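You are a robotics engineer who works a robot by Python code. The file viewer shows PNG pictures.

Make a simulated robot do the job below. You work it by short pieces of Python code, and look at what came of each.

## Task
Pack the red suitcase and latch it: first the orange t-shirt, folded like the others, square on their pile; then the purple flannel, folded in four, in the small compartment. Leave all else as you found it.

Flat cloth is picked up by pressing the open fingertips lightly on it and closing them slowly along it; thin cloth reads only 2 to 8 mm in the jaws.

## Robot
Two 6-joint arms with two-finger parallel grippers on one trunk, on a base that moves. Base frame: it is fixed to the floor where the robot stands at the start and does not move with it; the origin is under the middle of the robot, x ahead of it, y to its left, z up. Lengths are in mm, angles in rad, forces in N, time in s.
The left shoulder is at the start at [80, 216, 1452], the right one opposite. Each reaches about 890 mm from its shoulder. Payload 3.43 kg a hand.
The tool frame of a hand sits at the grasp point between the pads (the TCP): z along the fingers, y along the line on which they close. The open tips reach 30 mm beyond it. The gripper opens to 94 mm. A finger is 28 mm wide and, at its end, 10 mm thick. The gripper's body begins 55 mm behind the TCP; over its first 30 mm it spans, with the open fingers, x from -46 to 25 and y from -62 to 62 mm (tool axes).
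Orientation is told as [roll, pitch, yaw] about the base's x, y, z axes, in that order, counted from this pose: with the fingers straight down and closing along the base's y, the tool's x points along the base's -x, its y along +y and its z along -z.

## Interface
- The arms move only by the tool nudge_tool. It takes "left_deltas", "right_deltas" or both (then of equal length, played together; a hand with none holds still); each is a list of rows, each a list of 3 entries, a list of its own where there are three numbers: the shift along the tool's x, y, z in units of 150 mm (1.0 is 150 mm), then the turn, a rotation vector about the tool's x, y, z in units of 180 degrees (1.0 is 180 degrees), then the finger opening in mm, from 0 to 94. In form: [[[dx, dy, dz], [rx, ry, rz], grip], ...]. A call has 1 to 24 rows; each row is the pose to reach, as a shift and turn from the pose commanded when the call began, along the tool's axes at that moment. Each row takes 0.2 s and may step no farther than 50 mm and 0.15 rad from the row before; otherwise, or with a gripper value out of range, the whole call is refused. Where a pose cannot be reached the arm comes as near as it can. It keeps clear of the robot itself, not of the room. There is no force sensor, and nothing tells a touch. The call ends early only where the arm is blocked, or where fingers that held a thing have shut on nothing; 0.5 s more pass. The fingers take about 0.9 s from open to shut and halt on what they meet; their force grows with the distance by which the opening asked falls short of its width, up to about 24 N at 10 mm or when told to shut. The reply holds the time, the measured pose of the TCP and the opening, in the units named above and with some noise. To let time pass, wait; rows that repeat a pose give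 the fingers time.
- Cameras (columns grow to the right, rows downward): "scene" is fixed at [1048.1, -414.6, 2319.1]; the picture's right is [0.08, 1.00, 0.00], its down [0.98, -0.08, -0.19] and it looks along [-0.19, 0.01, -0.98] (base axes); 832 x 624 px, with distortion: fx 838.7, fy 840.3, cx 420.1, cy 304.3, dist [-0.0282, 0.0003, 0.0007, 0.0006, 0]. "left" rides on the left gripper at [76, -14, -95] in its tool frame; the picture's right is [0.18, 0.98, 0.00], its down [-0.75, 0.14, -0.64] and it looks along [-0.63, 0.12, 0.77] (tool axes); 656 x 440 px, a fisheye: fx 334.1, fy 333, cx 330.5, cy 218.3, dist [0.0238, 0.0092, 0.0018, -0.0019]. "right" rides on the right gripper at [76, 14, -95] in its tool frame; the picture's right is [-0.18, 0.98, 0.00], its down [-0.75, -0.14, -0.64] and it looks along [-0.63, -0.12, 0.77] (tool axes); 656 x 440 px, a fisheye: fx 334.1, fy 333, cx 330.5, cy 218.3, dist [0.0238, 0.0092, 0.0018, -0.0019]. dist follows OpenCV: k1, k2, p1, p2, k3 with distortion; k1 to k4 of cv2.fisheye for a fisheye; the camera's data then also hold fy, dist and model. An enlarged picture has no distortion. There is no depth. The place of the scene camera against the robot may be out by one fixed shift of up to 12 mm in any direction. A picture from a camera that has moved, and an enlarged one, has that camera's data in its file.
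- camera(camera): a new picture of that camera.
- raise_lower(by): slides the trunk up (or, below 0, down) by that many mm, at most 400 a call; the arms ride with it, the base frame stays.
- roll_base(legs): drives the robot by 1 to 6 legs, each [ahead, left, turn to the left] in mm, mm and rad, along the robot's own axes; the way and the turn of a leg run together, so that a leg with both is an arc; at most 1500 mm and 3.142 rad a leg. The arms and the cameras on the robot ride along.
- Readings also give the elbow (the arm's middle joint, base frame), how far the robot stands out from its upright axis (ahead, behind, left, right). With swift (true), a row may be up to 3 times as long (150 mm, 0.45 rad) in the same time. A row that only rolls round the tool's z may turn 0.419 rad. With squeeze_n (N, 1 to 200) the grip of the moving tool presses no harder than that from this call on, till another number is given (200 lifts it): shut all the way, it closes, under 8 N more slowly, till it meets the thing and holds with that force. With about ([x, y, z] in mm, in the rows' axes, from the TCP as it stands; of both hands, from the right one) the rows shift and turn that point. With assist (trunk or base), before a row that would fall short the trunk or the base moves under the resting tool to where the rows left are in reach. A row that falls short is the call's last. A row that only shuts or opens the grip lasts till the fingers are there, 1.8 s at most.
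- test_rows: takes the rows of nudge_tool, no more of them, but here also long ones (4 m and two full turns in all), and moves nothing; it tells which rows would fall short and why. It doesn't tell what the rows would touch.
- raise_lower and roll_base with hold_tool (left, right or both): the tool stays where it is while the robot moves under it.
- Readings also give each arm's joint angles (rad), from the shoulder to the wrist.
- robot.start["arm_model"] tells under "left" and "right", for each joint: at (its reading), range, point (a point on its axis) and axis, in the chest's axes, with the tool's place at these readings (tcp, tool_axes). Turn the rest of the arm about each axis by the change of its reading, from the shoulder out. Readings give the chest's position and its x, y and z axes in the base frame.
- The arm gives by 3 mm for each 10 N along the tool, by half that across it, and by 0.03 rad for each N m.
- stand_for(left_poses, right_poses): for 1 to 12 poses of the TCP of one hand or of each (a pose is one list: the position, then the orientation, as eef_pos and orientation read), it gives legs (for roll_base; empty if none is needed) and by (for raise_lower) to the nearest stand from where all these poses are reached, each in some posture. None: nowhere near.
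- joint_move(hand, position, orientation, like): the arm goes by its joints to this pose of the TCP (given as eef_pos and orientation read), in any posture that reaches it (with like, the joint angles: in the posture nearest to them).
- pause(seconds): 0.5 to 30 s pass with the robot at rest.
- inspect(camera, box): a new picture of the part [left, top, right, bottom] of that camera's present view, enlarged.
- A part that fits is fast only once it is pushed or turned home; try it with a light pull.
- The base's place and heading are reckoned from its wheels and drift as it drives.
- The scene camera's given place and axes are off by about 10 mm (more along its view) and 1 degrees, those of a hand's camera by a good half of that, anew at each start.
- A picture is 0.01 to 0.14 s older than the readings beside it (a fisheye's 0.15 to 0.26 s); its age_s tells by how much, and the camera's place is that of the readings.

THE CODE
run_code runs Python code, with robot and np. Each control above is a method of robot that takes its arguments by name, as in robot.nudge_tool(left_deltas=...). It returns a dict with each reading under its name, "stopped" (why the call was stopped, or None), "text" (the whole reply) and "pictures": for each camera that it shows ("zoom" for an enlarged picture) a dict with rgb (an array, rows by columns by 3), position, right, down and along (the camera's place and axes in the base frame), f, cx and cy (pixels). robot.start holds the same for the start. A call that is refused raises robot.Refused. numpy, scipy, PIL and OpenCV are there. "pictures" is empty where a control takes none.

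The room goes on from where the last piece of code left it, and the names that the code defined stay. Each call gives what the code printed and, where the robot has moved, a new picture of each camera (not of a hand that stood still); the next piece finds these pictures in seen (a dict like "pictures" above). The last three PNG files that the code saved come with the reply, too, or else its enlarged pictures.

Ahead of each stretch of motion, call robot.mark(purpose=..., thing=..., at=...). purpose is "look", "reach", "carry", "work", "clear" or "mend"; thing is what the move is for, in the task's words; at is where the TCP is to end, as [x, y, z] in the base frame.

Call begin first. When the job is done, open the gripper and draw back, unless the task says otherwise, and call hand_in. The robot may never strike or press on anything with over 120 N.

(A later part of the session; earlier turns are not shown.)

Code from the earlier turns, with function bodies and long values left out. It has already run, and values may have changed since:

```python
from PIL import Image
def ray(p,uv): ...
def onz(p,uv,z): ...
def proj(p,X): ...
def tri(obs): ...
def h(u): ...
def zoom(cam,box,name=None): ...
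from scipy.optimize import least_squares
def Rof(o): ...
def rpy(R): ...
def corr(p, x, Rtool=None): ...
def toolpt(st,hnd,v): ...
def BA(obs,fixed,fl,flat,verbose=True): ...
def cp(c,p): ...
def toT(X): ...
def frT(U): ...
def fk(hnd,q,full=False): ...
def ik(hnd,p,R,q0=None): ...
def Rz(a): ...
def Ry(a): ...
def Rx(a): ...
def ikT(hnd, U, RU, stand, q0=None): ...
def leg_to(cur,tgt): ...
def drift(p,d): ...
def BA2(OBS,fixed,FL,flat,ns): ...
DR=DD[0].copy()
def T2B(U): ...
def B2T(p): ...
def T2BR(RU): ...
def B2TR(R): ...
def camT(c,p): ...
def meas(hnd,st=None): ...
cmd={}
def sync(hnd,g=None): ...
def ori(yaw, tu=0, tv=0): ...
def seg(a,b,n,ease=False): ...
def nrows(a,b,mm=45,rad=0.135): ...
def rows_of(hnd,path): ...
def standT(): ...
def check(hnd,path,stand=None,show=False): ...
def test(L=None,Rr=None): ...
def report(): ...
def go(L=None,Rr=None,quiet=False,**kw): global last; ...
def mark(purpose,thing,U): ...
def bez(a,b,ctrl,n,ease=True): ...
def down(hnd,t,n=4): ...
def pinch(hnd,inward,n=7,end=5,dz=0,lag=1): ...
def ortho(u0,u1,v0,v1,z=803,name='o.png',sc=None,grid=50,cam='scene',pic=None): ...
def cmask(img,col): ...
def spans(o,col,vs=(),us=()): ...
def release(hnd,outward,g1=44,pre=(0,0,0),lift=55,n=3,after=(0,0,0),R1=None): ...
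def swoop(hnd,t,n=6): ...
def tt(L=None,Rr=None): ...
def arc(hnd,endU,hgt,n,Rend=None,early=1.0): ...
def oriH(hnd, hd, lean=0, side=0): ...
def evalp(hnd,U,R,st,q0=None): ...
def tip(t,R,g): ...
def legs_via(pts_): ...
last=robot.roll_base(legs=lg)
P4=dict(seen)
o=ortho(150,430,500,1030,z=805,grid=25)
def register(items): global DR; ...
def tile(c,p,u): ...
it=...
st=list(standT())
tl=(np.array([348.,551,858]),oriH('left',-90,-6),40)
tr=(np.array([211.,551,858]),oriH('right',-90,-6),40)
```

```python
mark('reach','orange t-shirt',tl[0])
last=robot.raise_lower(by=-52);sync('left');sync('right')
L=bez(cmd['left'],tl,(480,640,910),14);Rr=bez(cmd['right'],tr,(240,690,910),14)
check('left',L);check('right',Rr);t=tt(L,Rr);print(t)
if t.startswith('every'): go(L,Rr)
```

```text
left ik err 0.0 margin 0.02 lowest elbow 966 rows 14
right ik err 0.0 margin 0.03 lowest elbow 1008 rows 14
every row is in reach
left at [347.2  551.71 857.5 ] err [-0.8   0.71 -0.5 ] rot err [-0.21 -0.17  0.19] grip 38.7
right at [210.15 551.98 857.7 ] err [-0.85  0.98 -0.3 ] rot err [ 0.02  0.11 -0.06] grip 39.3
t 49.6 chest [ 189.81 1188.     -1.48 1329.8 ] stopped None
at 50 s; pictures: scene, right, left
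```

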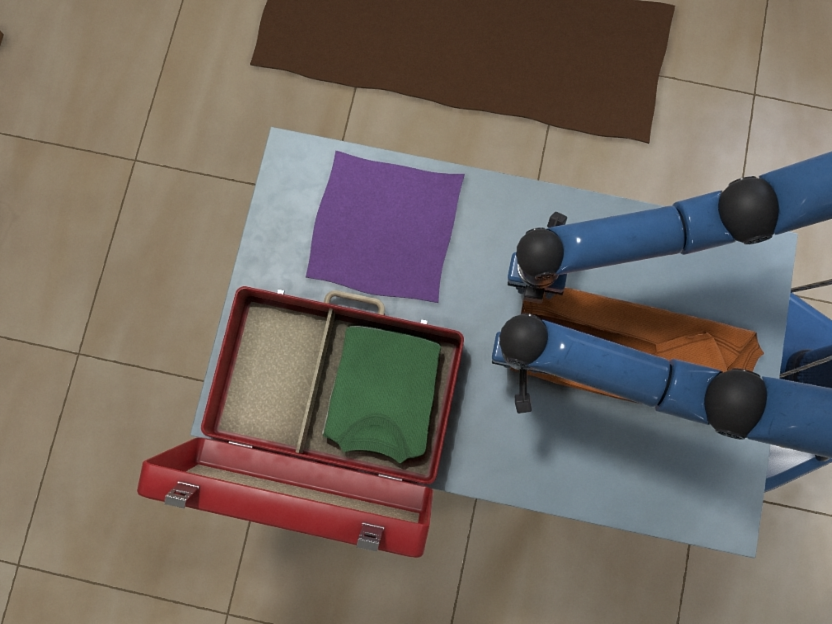

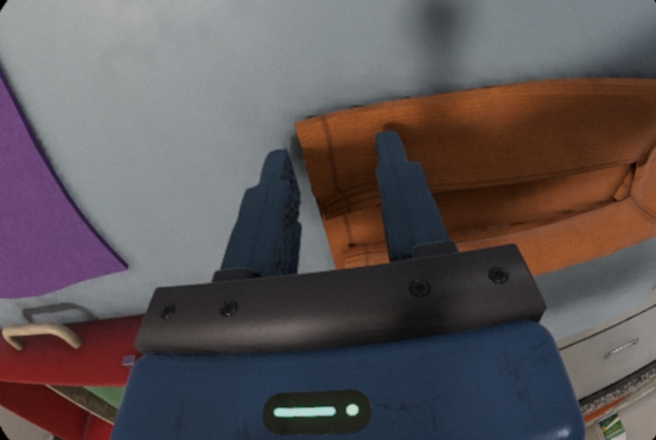

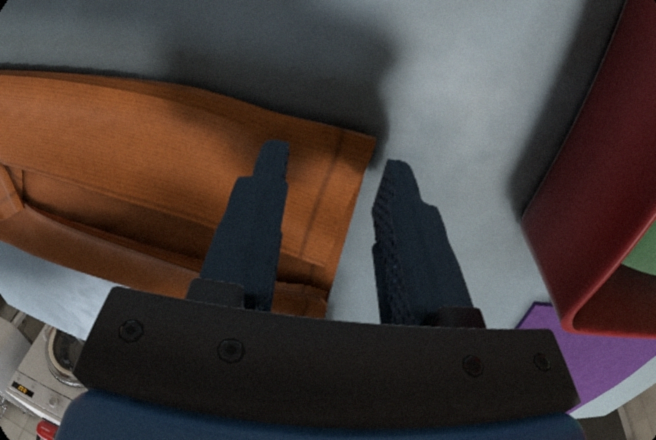

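```python
P5=dict(seen)
cr=camT('right',P5['right']);cl=camT('left',P5['left'])
print('near corner',onz(cr,(295,123),803),'flFL',onz(cr,(128,268),803),'far corner',onz(cl,(375,137),803),'flFL',onz(cl,(533,302),803))
it=[('right',P5['right'],(295,123),np.array([193.5,536,803.]),1),('right',P5['right'],(128,268),np.array([270,384.5,803.]),.5),('left',P5['left'],(375,137),np.array([364,536,803.]),1),('left',P5['left'],(533,302),np.array([270,384.5,803.]),.5),('left',P4['left'],h((299,295)),np.array([596,1015,799.]),.5),('right',P4['right'],h((1116,102)),np.array([346,980,803.]),.5)]
register(it);report()
```

```text
near corner [[194.4  539.63 803.  ]] flFL [[268.04 387.89 803.  ]] far corner [[357.94 538.61 803.  ]] flFL [[266.64 390.13 803.  ]]
res [ 3.37  0.02  0.62  0.07 -3.59 -0.2  -0.08  1.19  0.63  0.   -0.73 -0.89] drift [9.0947, 0.039, 0.0316]
left at [349.61 548.85 857.5 ] err [-0.8   0.71 -0.5 ] rot err [-0.21 -0.17  0.19] grip 38.7
right at [212.56 548.45 857.7 ] err [-0.86  0.98 -0.3 ] rot err [ 0.02  0.11 -0.06] grip 39.3
t 49.6 chest [ 189.09 1184.36   -1.47 1329.8 ] stopped None
at 50 s; pictures: none, as the robot has not moved
```

```python
tl=tip((348.5,552.5,800.3),oriH('left',-90,-6),40);tr=tip((211,552.5,800.3),oriH('right',-90,-6),40)
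mark('reach','orange t-shirt',tl[0])
go(down('left',tl),down('right',tr))
za=zoom('right',[250,70,420,240],'a.png');zb=zoom('left',[240,90,430,280],'b.png')
```

```text
left at [347.52 550.37 832.6 ] err [-0.98  1.    2.46] rot err [-0.38 -0.11  0.01] grip 38.7
right at [209.9  549.77 833.  ] err [-1.1   0.41  2.86] rot err [-0.27 -0.    0.22] grip 39.6
t 50.7 chest [ 188.71 1186.13   -1.47 1330.1 ] stopped None
at 51 s; pictures: scene, right, left, a.png, b.png
```

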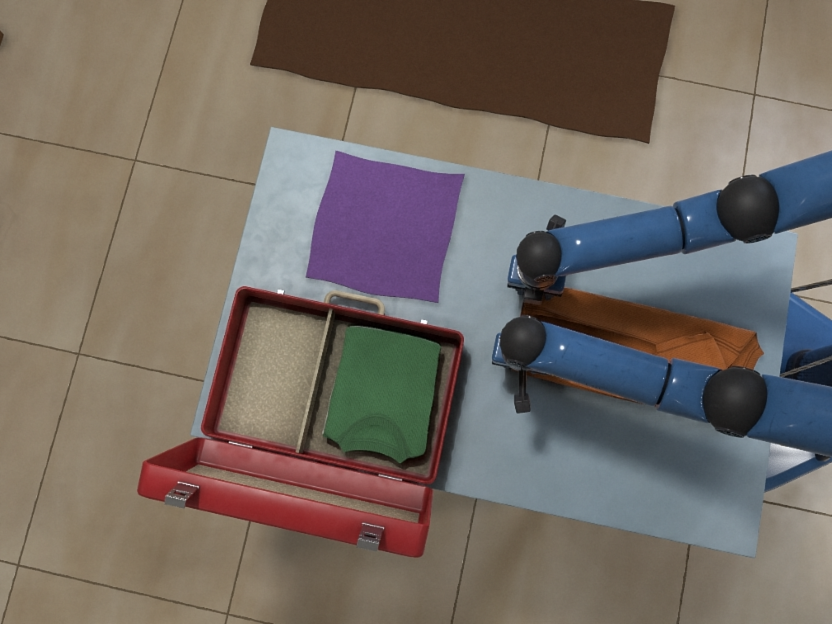

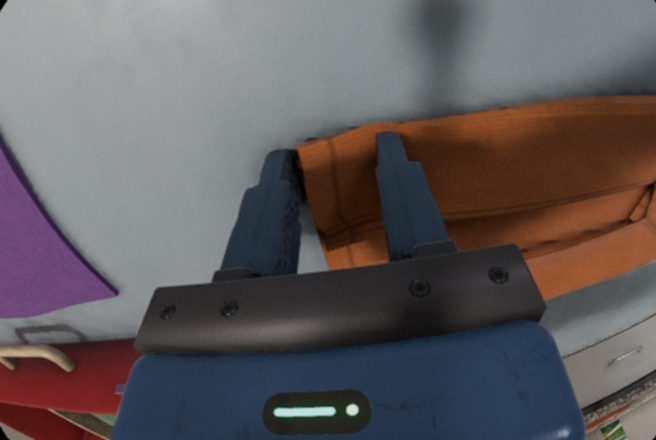

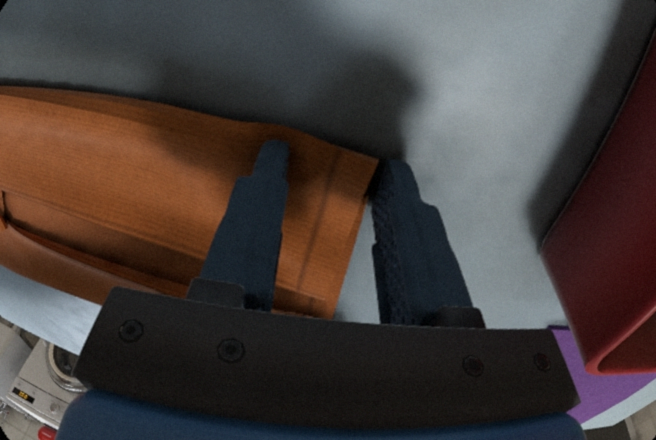

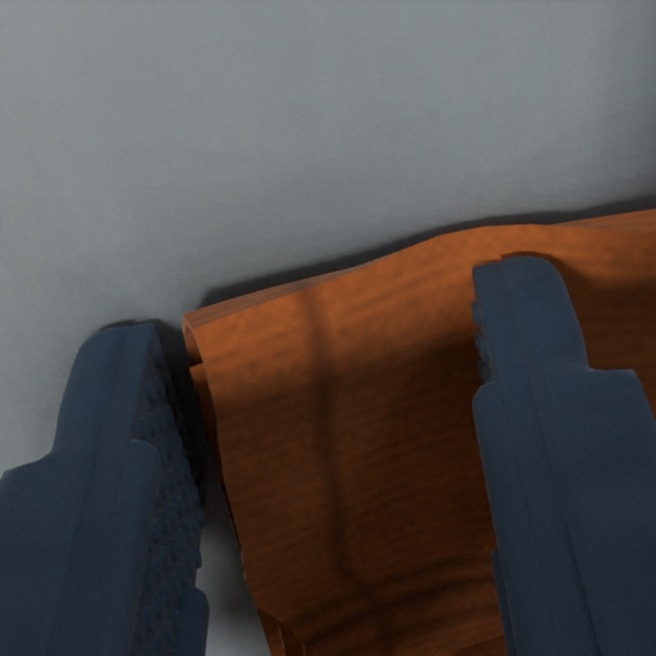

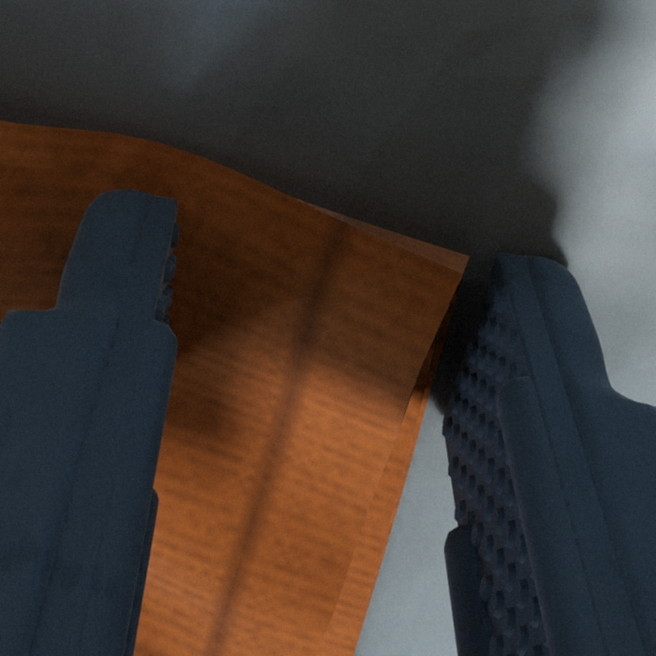

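```python
mark('reach','orange t-shirt',cmd['left'][0]+[0,17,0])
go(pinch('left',(0,1,0),end=8,dz=1.0,lag=0),pinch('right',(0,1,0),end=8,dz=1.0,lag=0))
za=zoom('right',[250,70,420,240],'a.png');zb=zoom('left',[240,90,430,280],'b.png')
o=ortho(150,430,500,1030,z=805,grid=25)
```

```text
left at [347.38 564.66 833.3 ] err [-1.12 -0.71  2.16] rot err [-0.39  0.11  0.01] grip 6.0
right at [210.13 564.83 833.5 ] err [-0.87 -0.54  2.36] rot err [-0.33 -0.4   0.22] grip 6.3
t 52.4 chest [ 188.78 1184.99   -1.47 1329.9 ] stopped None
at 52 s; pictures: scene, right, left, a.png, b.png, o.png
```

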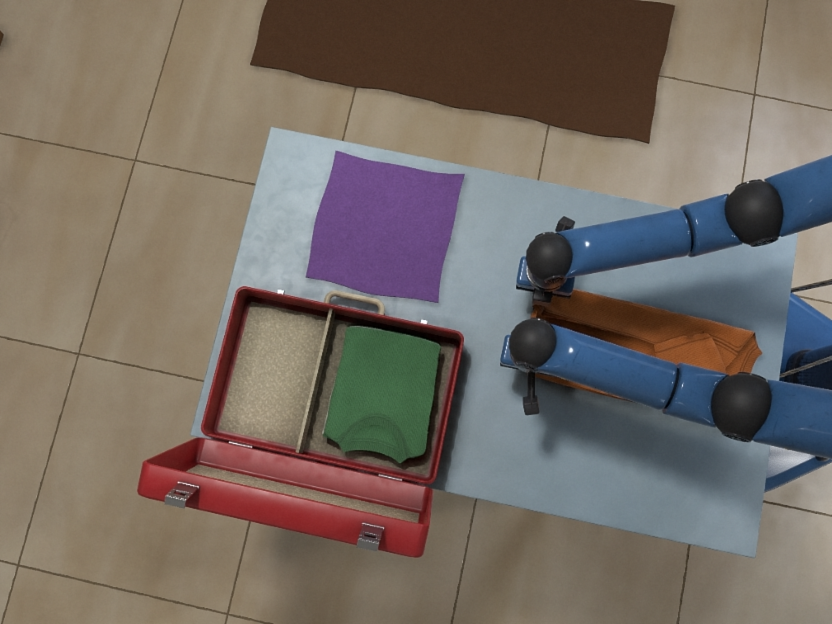

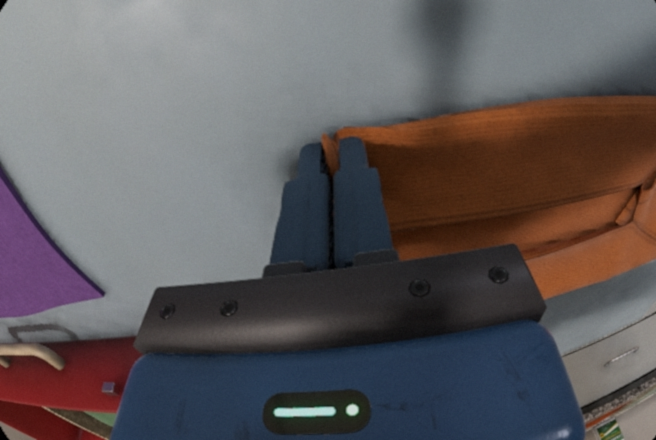

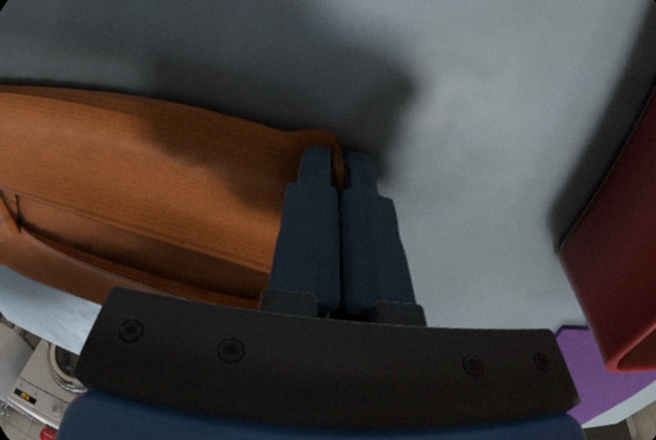

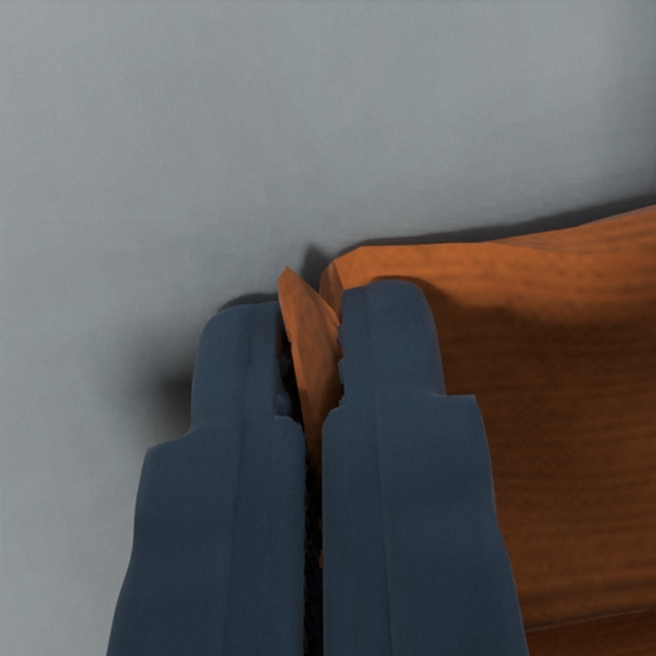

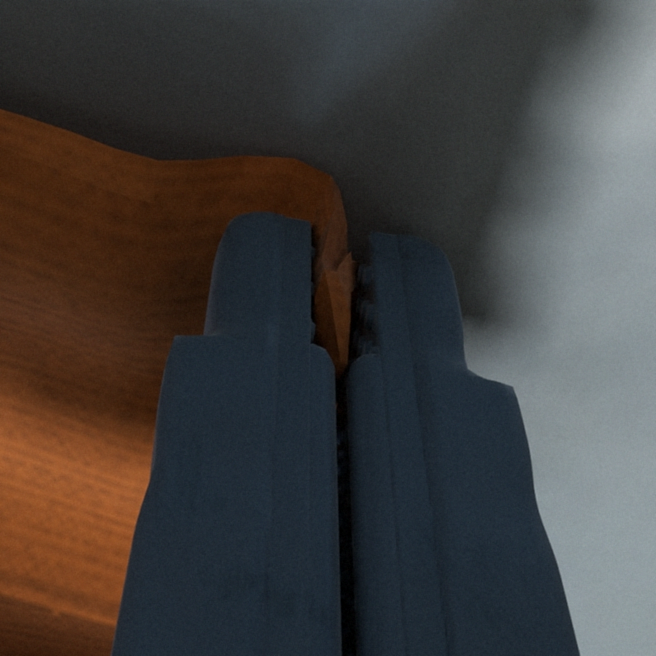

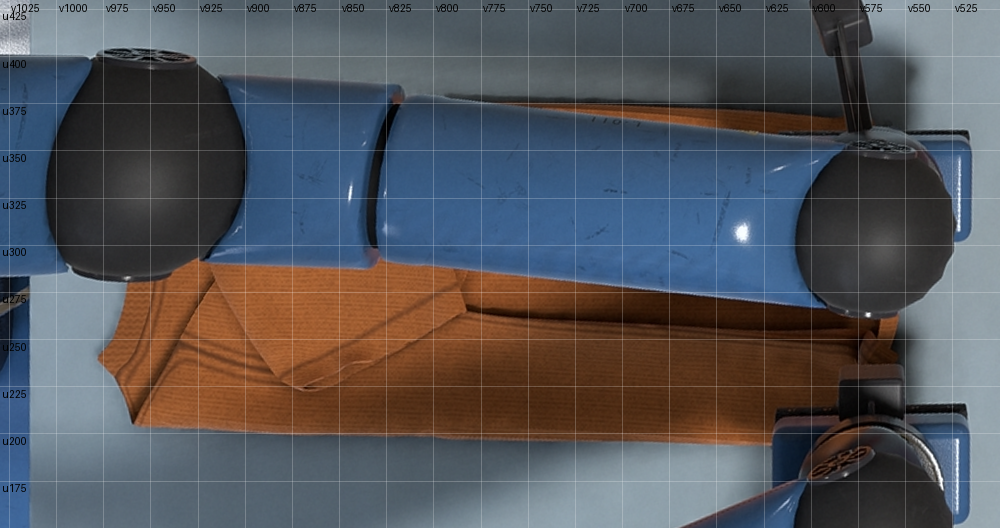

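```python
def arc2(hnd,endU,hgt,n,leans,hd,z0=803):
    p,R,g=cmd[hnd];t0=p+R[:,2]*30;t0[2]=max(t0[2],z0);t1=np.array(endU,float);out=[]
    for i in range(1,n+1):
        t=i/n;a=np.pi*t;k=(1-np.cos(a))/2;k=0.7*k+0.3*t
        out.append(tip(t0*(1-k)+t1*k+[0,0,hgt*np.sin(a)],oriH(hnd,hd,np.interp(t,np.linspace(0,1,len(leans)),leans)),g))
    return out
ln=[-6,14,28,28,18]
L=arc2('left',(359.5,928,821),140,18,ln,-90);Rr=arc2('right',(222.5,928,821),140,18,ln,-90)
check('left',L);check('right',Rr);t=tt(L,Rr);print(t)
if t.startswith('every'):
    mark('work','orange t-shirt',L[-1][0]);go(L,Rr)
    o=ortho(150,430,700,1030,z=810,grid=25)
```

```text
left ik err 5.3 margin 0.00 lowest elbow 966 rows 18
right ik err 0.0 margin 0.03 lowest elbow 966 rows 18
left hand would fall short: row 13, 14 (row 13: joint 3 at its end (1 is at the shoulder); short by 25.0 mm and 0.0 rad; another posture of the arm reaches the last pose; with assist the robot looks for a place from which the rows are in reach)
right hand would fall short: row 15, 16, 17, 18 (row 15: the arm would meet the robot's body; short by 12.0 mm and 0.017 rad; no clear posture reaches the last pose from here; it does with the base 0.0 mm ahead and 100.0 to the left; it does with the tool turned by [0.244, -0.087, 0.0] rad about the base axes; with assist the robot looks for a place from which the rows are in reach)
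at 52 s; pictures: scene
```

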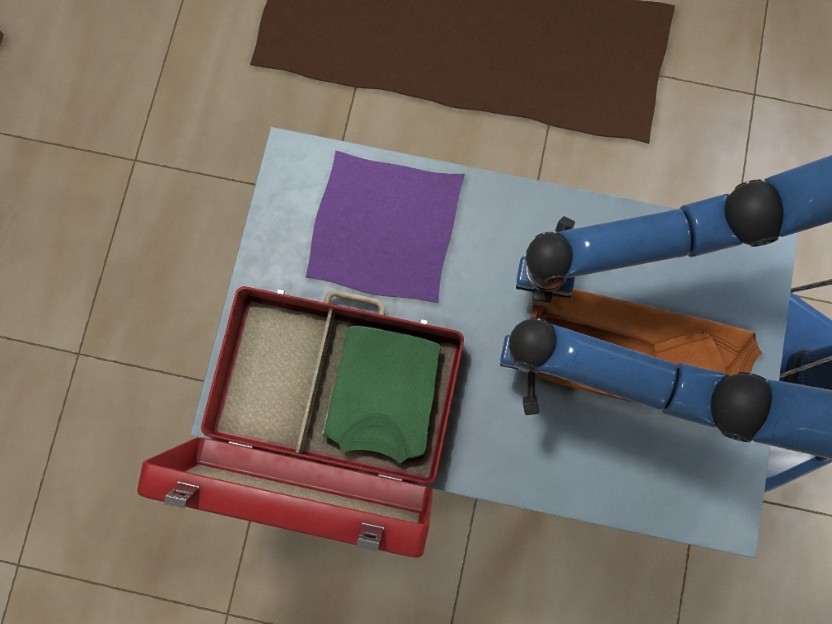

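```python
def shifted(path,sh): return [(np.array(p)-sh,R,g) for p,R,g in path]
def summ(t): 
    import re
    return 'OK' if t.startswith('every') else ' | '.join(m[:95] for m in re.findall(r'(?:left|right) hand would[^;]*',t))
ln=[-6,14,28,24,14]
L=arc2('left',(359.5,928,821),140,18,ln,-90);Rr=arc2('right',(222.5,928,821),140,18,ln,-90)
ex=lambda hnd,u:[tip((u,945,815),oriH(hnd,-90,14),40),tip((u,965,803),oriH(hnd,-90,14),50)]
for sh in [(0,50,0),(0,80,0),(0,110,0),(0,80,50),(0,50,50),(50,60,0),(90,40,0),(90,60,40)]:
    sh=np.array(sh,float)
    print(sh,summ(tt(L[:8]+shifted(L[9:]+ex('left',359),sh),Rr[:8]+shifted(Rr[9:]+ex('right',222),sh))))
```

```text
[ 0. 50.  0.] OK
[ 0. 80.  0.] OK
[  0. 110.   0.] OK
[ 0. 80. 50.] OK
[ 0. 50. 50.] OK
[50. 60.  0.] OK
[90. 40.  0.] OK
[90. 60. 40.] OK
at 52 s; pictures: scene
```

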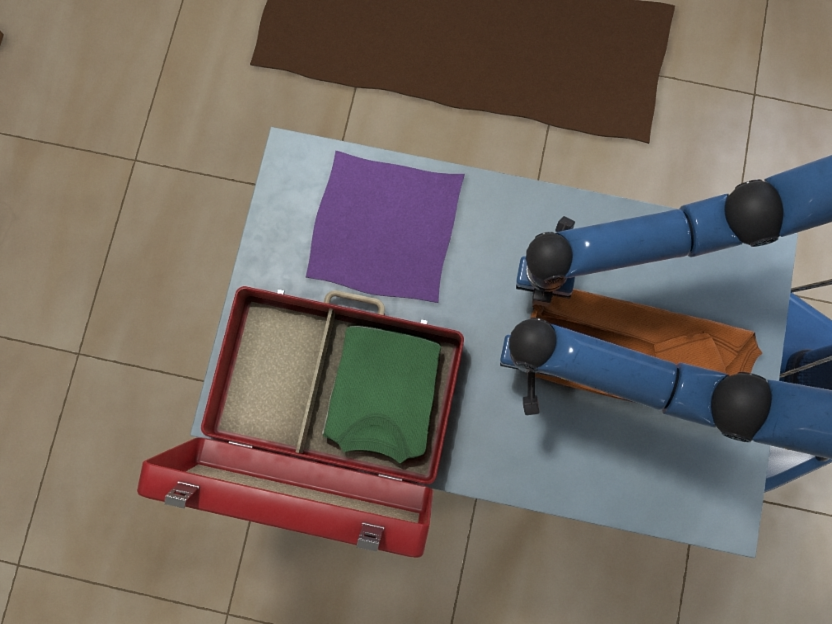

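```python
ln=[-6,14,28,25,16]
L=arc2('left',(359.5,928,821),140,18,ln,-90);Rr=arc2('right',(222.5,928,821),140,18,ln,-90)
mark('work','orange t-shirt',L[-1][0])
if go(L[:8],Rr[:8]):
    c=standT();last=robot.roll_base(legs=[leg_to(np.array(c[:3]),np.array([c[0]+2,c[1]+68,c[2]]))]);sync('left');sync('right');report()
    t=tt(L[10:],Rr[10:]);print(t)
    if t.startswith('every'):
        go(L[10:],Rr[10:])
        o=ortho(150,430,700,1030,z=810,grid=25)
```

```text
left at [352.7  733.78 975.6 ] err [-0.45  0.75 -0.09] rot err [ 0.19  0.11 -0.1 ] grip 5.7
right at [215.83 734.08 976.  ] err [-0.03  1.04  0.31] rot err [ 0.08  0.17 -0.12] grip 6.3
t 55.1 chest [ 188.9  1183.66   -1.47 1329.9 ] stopped None
left at [354.45 804.18 976.3 ] err [0. 0. 0.] rot err [0. 0. 0.] grip 5.7
right at [217.53 804.66 976.5 ] err [0. 0. 0.] rot err [0. 0. 0.] grip 6.3
t 56.8 chest [ 191.39 1254.72   -1.48 1329.9 ] stopped None
every row is in reach
left at [360.07 934.6  849.4 ] err [ 0.57 -1.67 -0.44] rot err [ 0.07  0.11 -0.21] grip 5.7
right at [222.41 933.78 849.4 ] err [-0.09 -2.49 -0.44] rot err [-0.1  -0.    0.11] grip 6.3
t 59.5 chest [ 191.42 1252.73   -1.48 1329.9 ] stopped None
at 60 s; pictures: scene, right, left, o.png
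```

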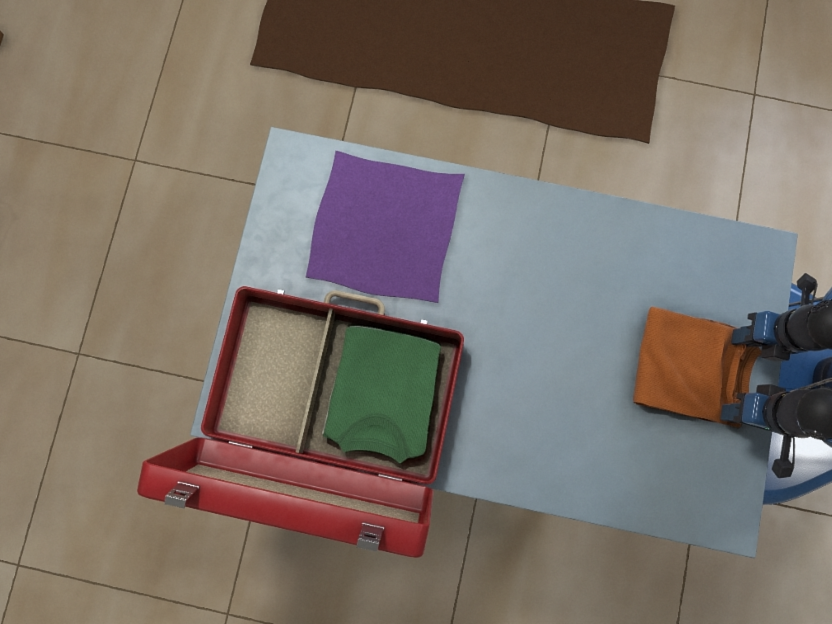

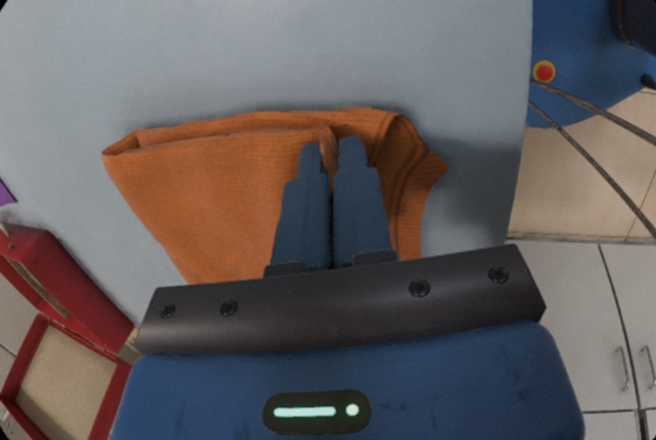

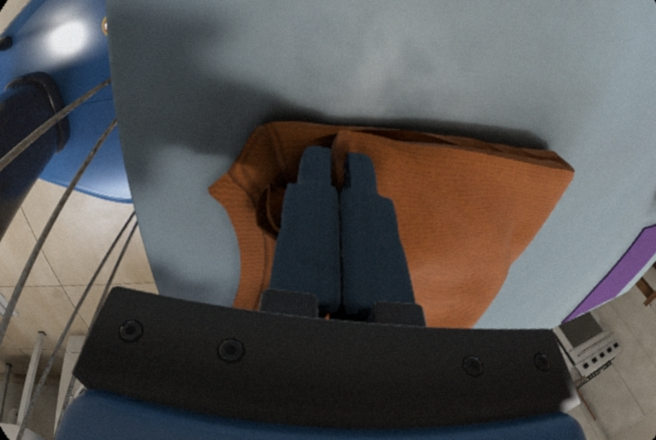

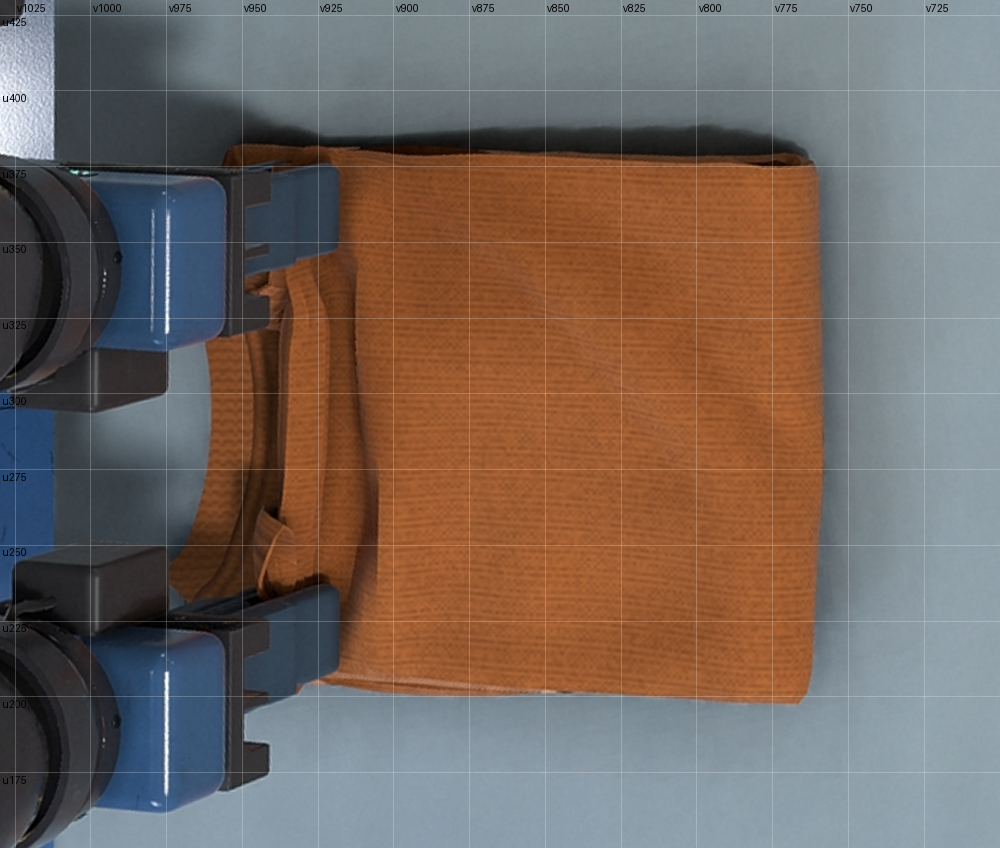

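```python
def wipe(hnd,u):
    O=lambda l:oriH(hnd,-90,l)
    return [tip((u,928,820),O(12),16),tip((u,933,820),O(8),26),tip((u,940,820),O(6),32),tip((u,949,819),O(5),32),tip((u,959,819),O(5),32),tip((u,968,820),O(5),32),tip((u,973,828),O(7),36),tip((u,966,840),O(10),46),tip((u,954,842),O(12),52)]
L=wipe('left',360.5);Rr=wipe('right',222)
check('left',L);check('right',Rr);t=tt(L,Rr);print(t)
if t.startswith('every'):
    mark('clear','orange t-shirt',L[-1][0]);go(L,Rr)
    o=ortho(150,430,700,1030,z=810,grid=25)
    za=zoom('right',[220,60,480,280],'a.png');zb=zoom('left',[190,70,450,290],'b.png')
```

```text
left ik err 0.0 margin 0.16 lowest elbow 973 rows 9
right ik err 0.0 margin 0.08 lowest elbow 966 rows 9
every row is in reach
left at [360.77 958.66 871.5 ] err [ 0.27 -1.58  0.16] rot err [-0.09  0.   -0.21] grip 51.9
right at [221.12 957.81 870.8 ] err [-0.88 -2.42 -0.54] rot err [ 0.08 -0.11 -0.01] grip 52.2
t 63.2 chest [ 191.42 1252.73   -1.48 1329.9 ] stopped None
at 63 s; pictures: scene, right, left, o.png, a.png, b.png
```

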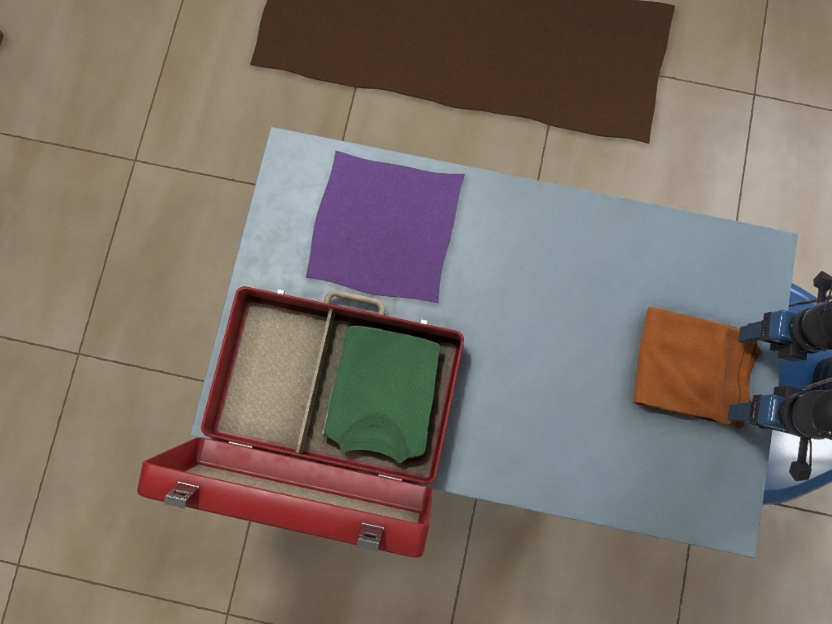

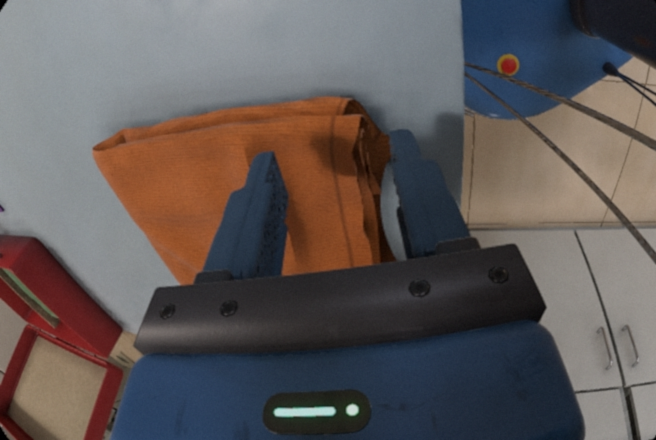

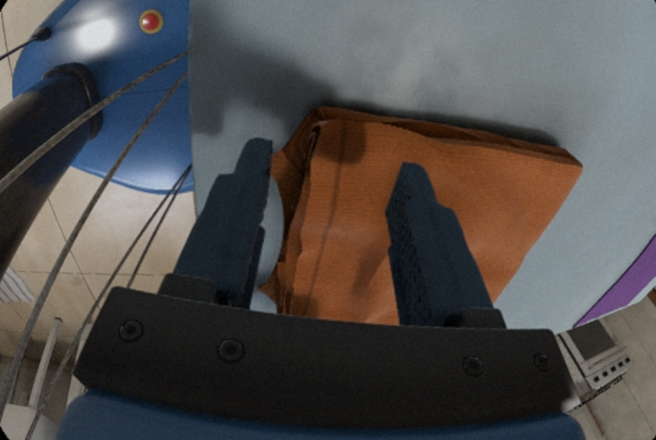

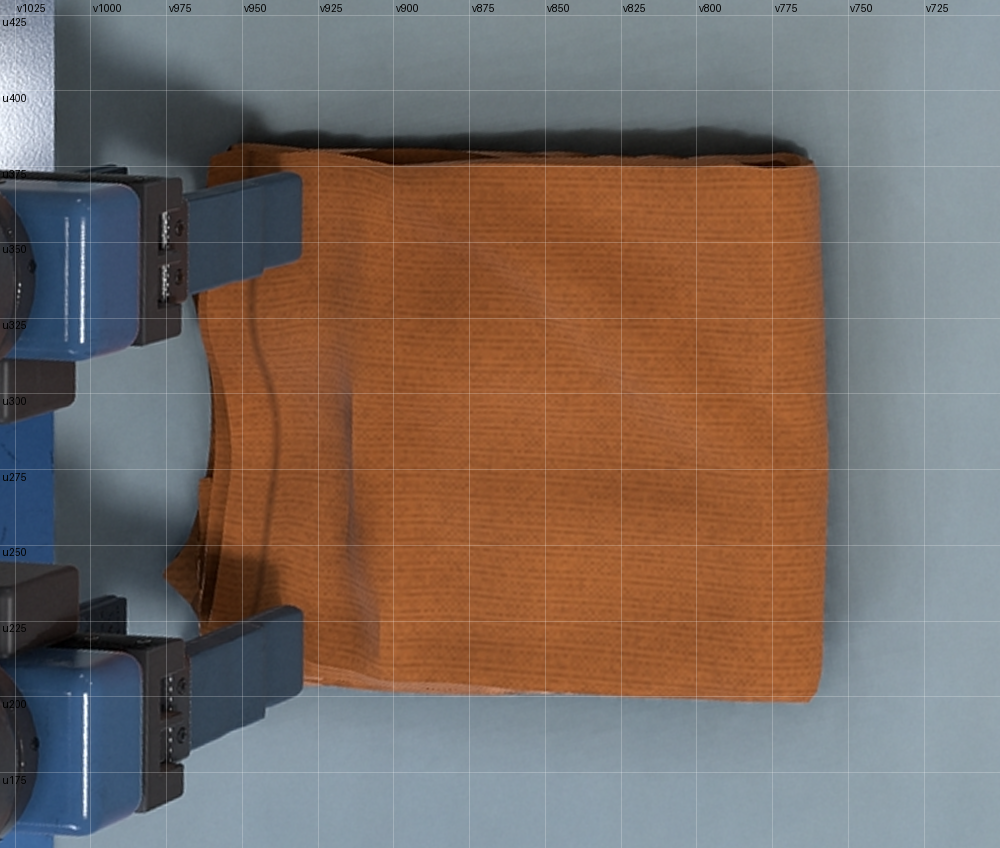

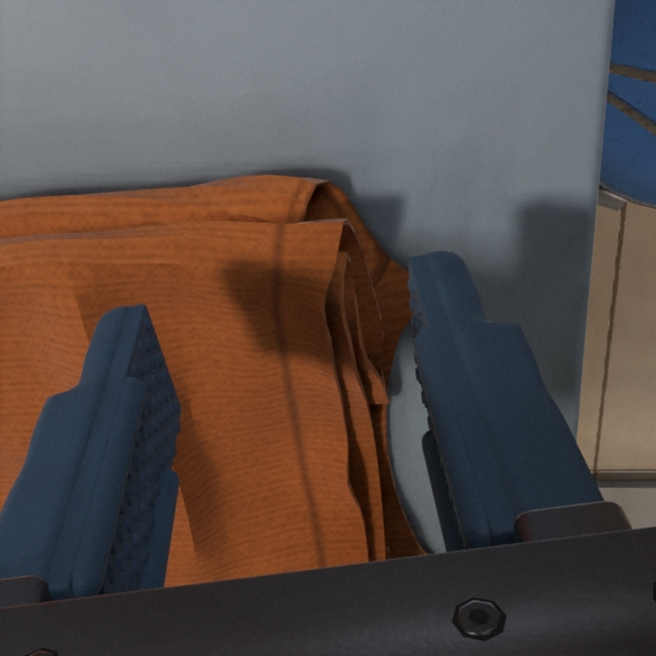

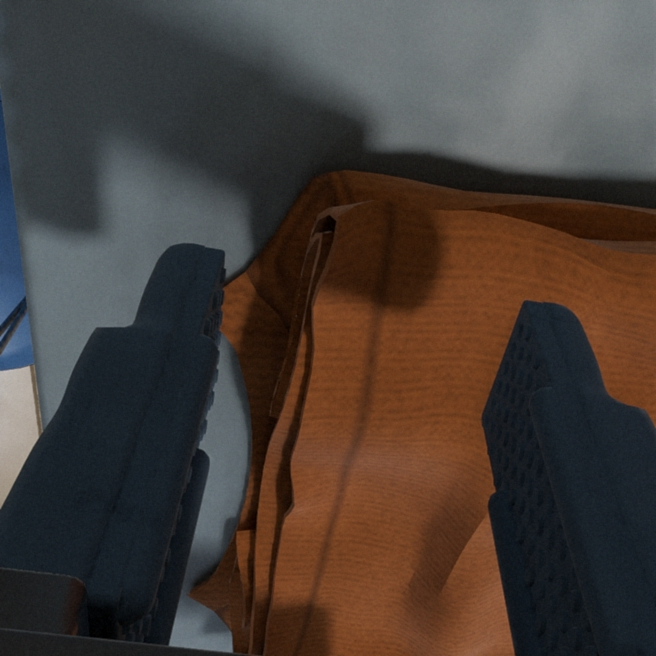

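```python
a_=camT('right',za);b_=camT('left',zb)
print('R shoulder',onz(a_,(328,181),805),'hem corner',onz(a_,(345,219),814),'far collar tip',onz(b_,(188,594),802))
print('L shoulder',onz(b_,(325,173),805),'hem corner',onz(b_,(320,214),814))
print('table edge',onz(a_,[(608,60),(590,300)],799),onz(b_,[(10,150),(35,370)],799))
Z=camT('scene',zoom('scene',[720,300,800,440]))
def scoop(hnd,u,vin,zin,g0,l0,l1,gend,n=8,hd=-90,sgn=1):
    # inner (far) fingertip stays at (u,vin,zin); the hand leans from l0 to l1 as the jaws shut
    out=[];gs=list(np.linspace(g0,13,n)[1:])+[0,0]
    for i,g in enumerate([g0]+gs):
        ge=max(g,gend);k=(g0-ge)/(g0-gend);R=oriH(hnd,hd,l0+(l1-l0)*k**1.6)
        back=-(Rz(np.radians(hd))@Ry(-np.radians(l0+(l1-l0)*k**1.6)))[:,0]
        out.append(tip(np.array([u,vin,zin])+sgn*back*ge/2,R,g))
    return out
SL=scoop('left',362,925,806,54,9.5,22,12);SR=scoop('right',222,925,806,54,9.5,22,12)
for p,R,g in SL: print(p,g,p+R[:,2]*30+R[:,1]*max(g,12)/2,p+R[:,2]*30-R[:,1]*max(g,12)/2)
print(summ(tt(down('left',SL[0])+SL[1:],down('right',SR[0])+SR[1:])))
```

```text
R shoulder [[202.64 957.87 805.  ]] hem corner [[208.06 962.34 814.  ]] far collar tip [[233.67 977.63 802.  ]]
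L shoulder [[375.83 954.49 805.  ]] hem corner [[370.87 956.35 814.  ]]
table edge [[ 187.03 1015.94  799.  ]
 [ 241.31 1016.86  799.  ]] [[ 372.2  1015.65  799.  ]
 [ 319.34 1015.85  799.  ]]
[362.   956.58 831.13] 54 [362. 925. 806.] [362.   978.26 797.09]
[362.   953.93 831.35] 48.142857142857146 [362. 925. 806.] [362.   972.41 797.61]
[362.   951.53 831.36] 42.285714285714285 [362. 925. 806.] [362.   966.49 797.84]
[362.   949.32 831.3 ] 36.42857142857143 [362. 925. 806.] [362.   960.55 798.05]
[362.   947.27 831.25] 30.571428571428573 [362. 925. 806.] [362.   954.61 798.39]
[362.   945.38 831.25] 24.714285714285715 [362. 925. 806.] [362.   948.69 798.97]
[362.   943.64 831.33] 18.85714285714286 [362. 925. 806.] [362.   942.84 799.89]
[362.   942.05 831.52] 13.0 [362. 925. 806.] [362.   937.09 801.23]
[362.   941.8  831.57] 0 [362. 925. 806.] [362.   936.13 801.5 ]
[362.   941.8  831.57] 0 [362. 925. 806.] [362.   936.13 801.5 ]
OK
at 63 s; pictures: scene, 129_zoom.png
```

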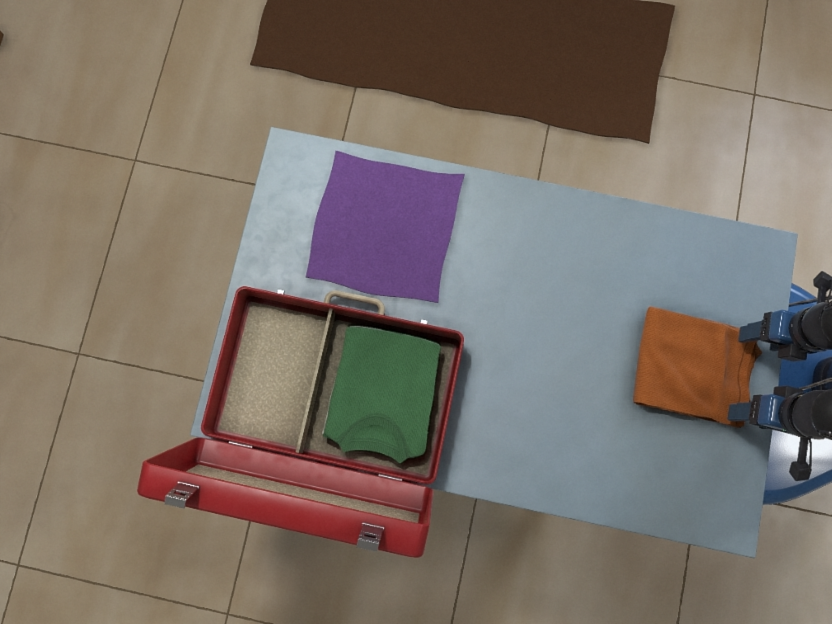

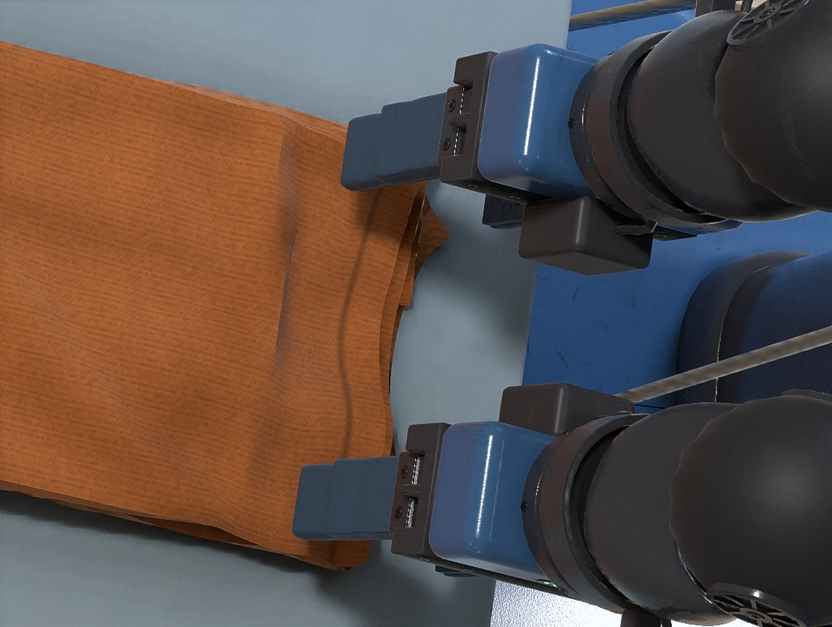

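```python
SL=scoop('left',359,926,806.3,54,9.0,22,12);SR=scoop('right',221.5,928.5,806.3,54,9.0,22,12)
mark('reach','orange t-shirt',SL[0][0])
go(down('left',SL[0]),down('right',SR[0]))
za=zoom('right',[220,60,480,280],'a.png');zb=zoom('left',[190,70,450,290],'b.png')
```

```text
left at [358.56 953.92 835.3 ] err [-0.44 -3.44  3.59] rot err [-0.11 -0.11  0.01] grip 52.8
right at [220.68 957.24 835.5 ] err [-0.82 -2.62  3.79] rot err [ 0.   -0.11  0.11] grip 53.7
t 64.8 chest [ 191.04 1252.92   -1.48 1330.  ] stopped None
at 65 s; pictures: scene, right, left, a.png, b.png
```

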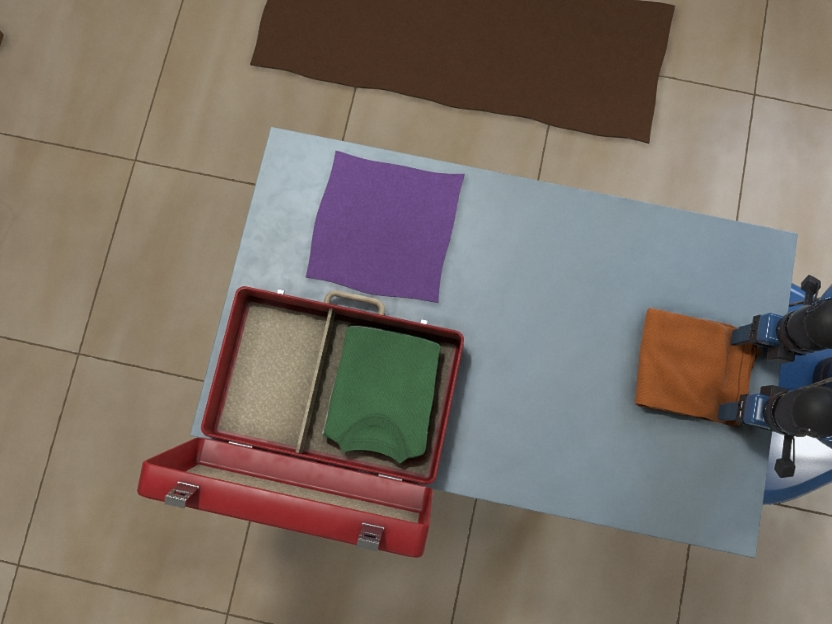

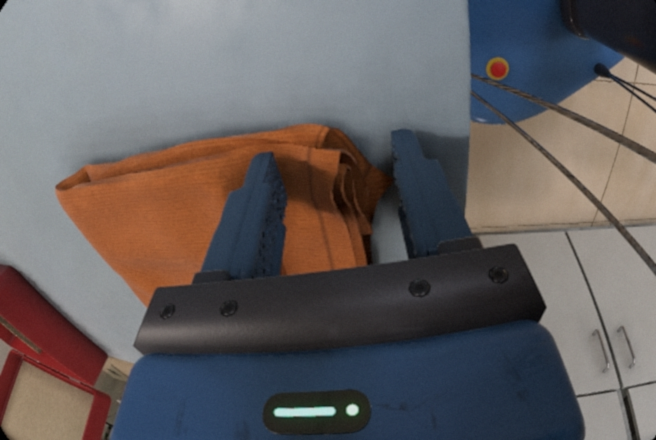

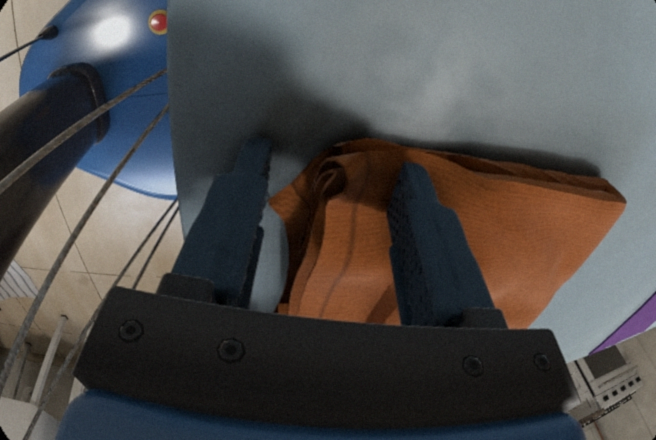

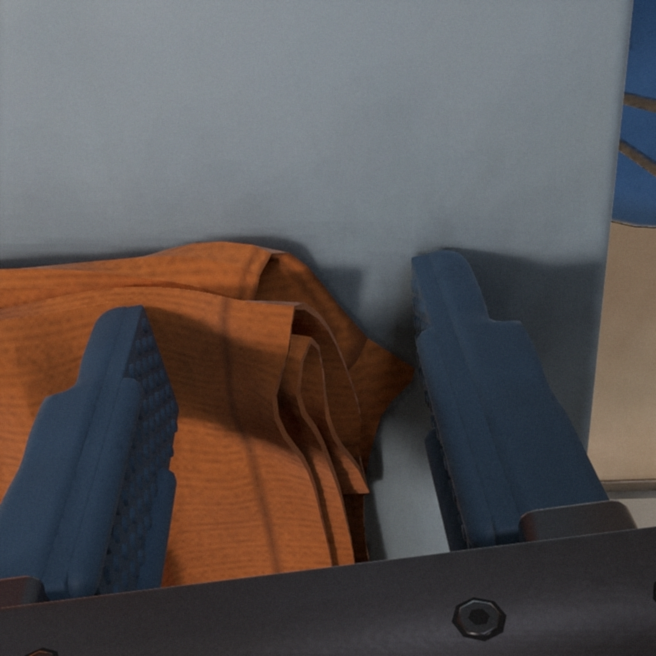

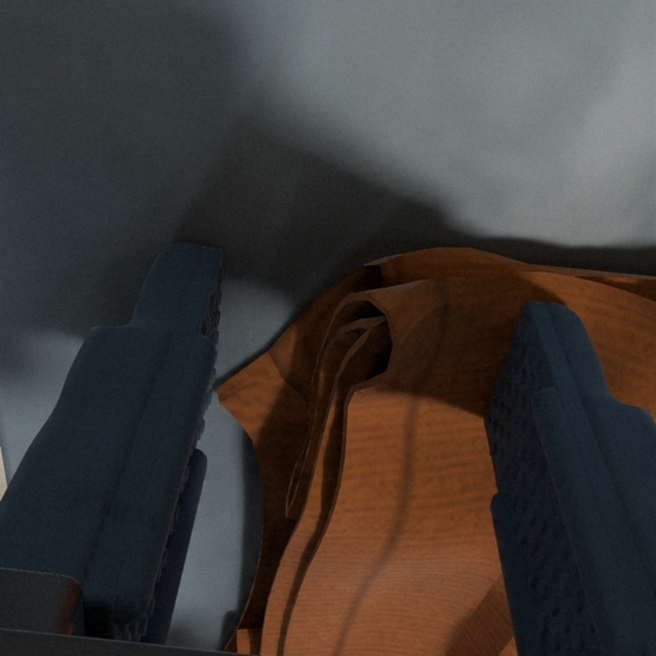

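```python
mark('reach','orange t-shirt',SL[-1][0])
go([(p+[0,0,.7],R,g) for p,R,g in SL[1:]],[(p+[0,0,.7],R,g) for p,R,g in SR[1:]])
za=zoom('right',[240,70,440,240],'a.png');zb=zoom('left',[240,80,440,250],'b.png')
o=ortho(150,430,700,1030,z=810,grid=25)
```

```text
left at [358.22 940.41 834.7 ] err [-0.78 -2.39  2.13] rot err [-0.29 -0.12  0.19] grip 7.5
right at [221.23 943.62 834.6 ] err [-0.27 -1.69  2.03] rot err [-0.52 -0.4  -0.18] grip 7.2
t 67.9 chest [ 190.85 1253.49   -1.48 1329.9 ] stopped None
at 68 s; pictures: scene, right, left, a.png, b.png, o.png
```

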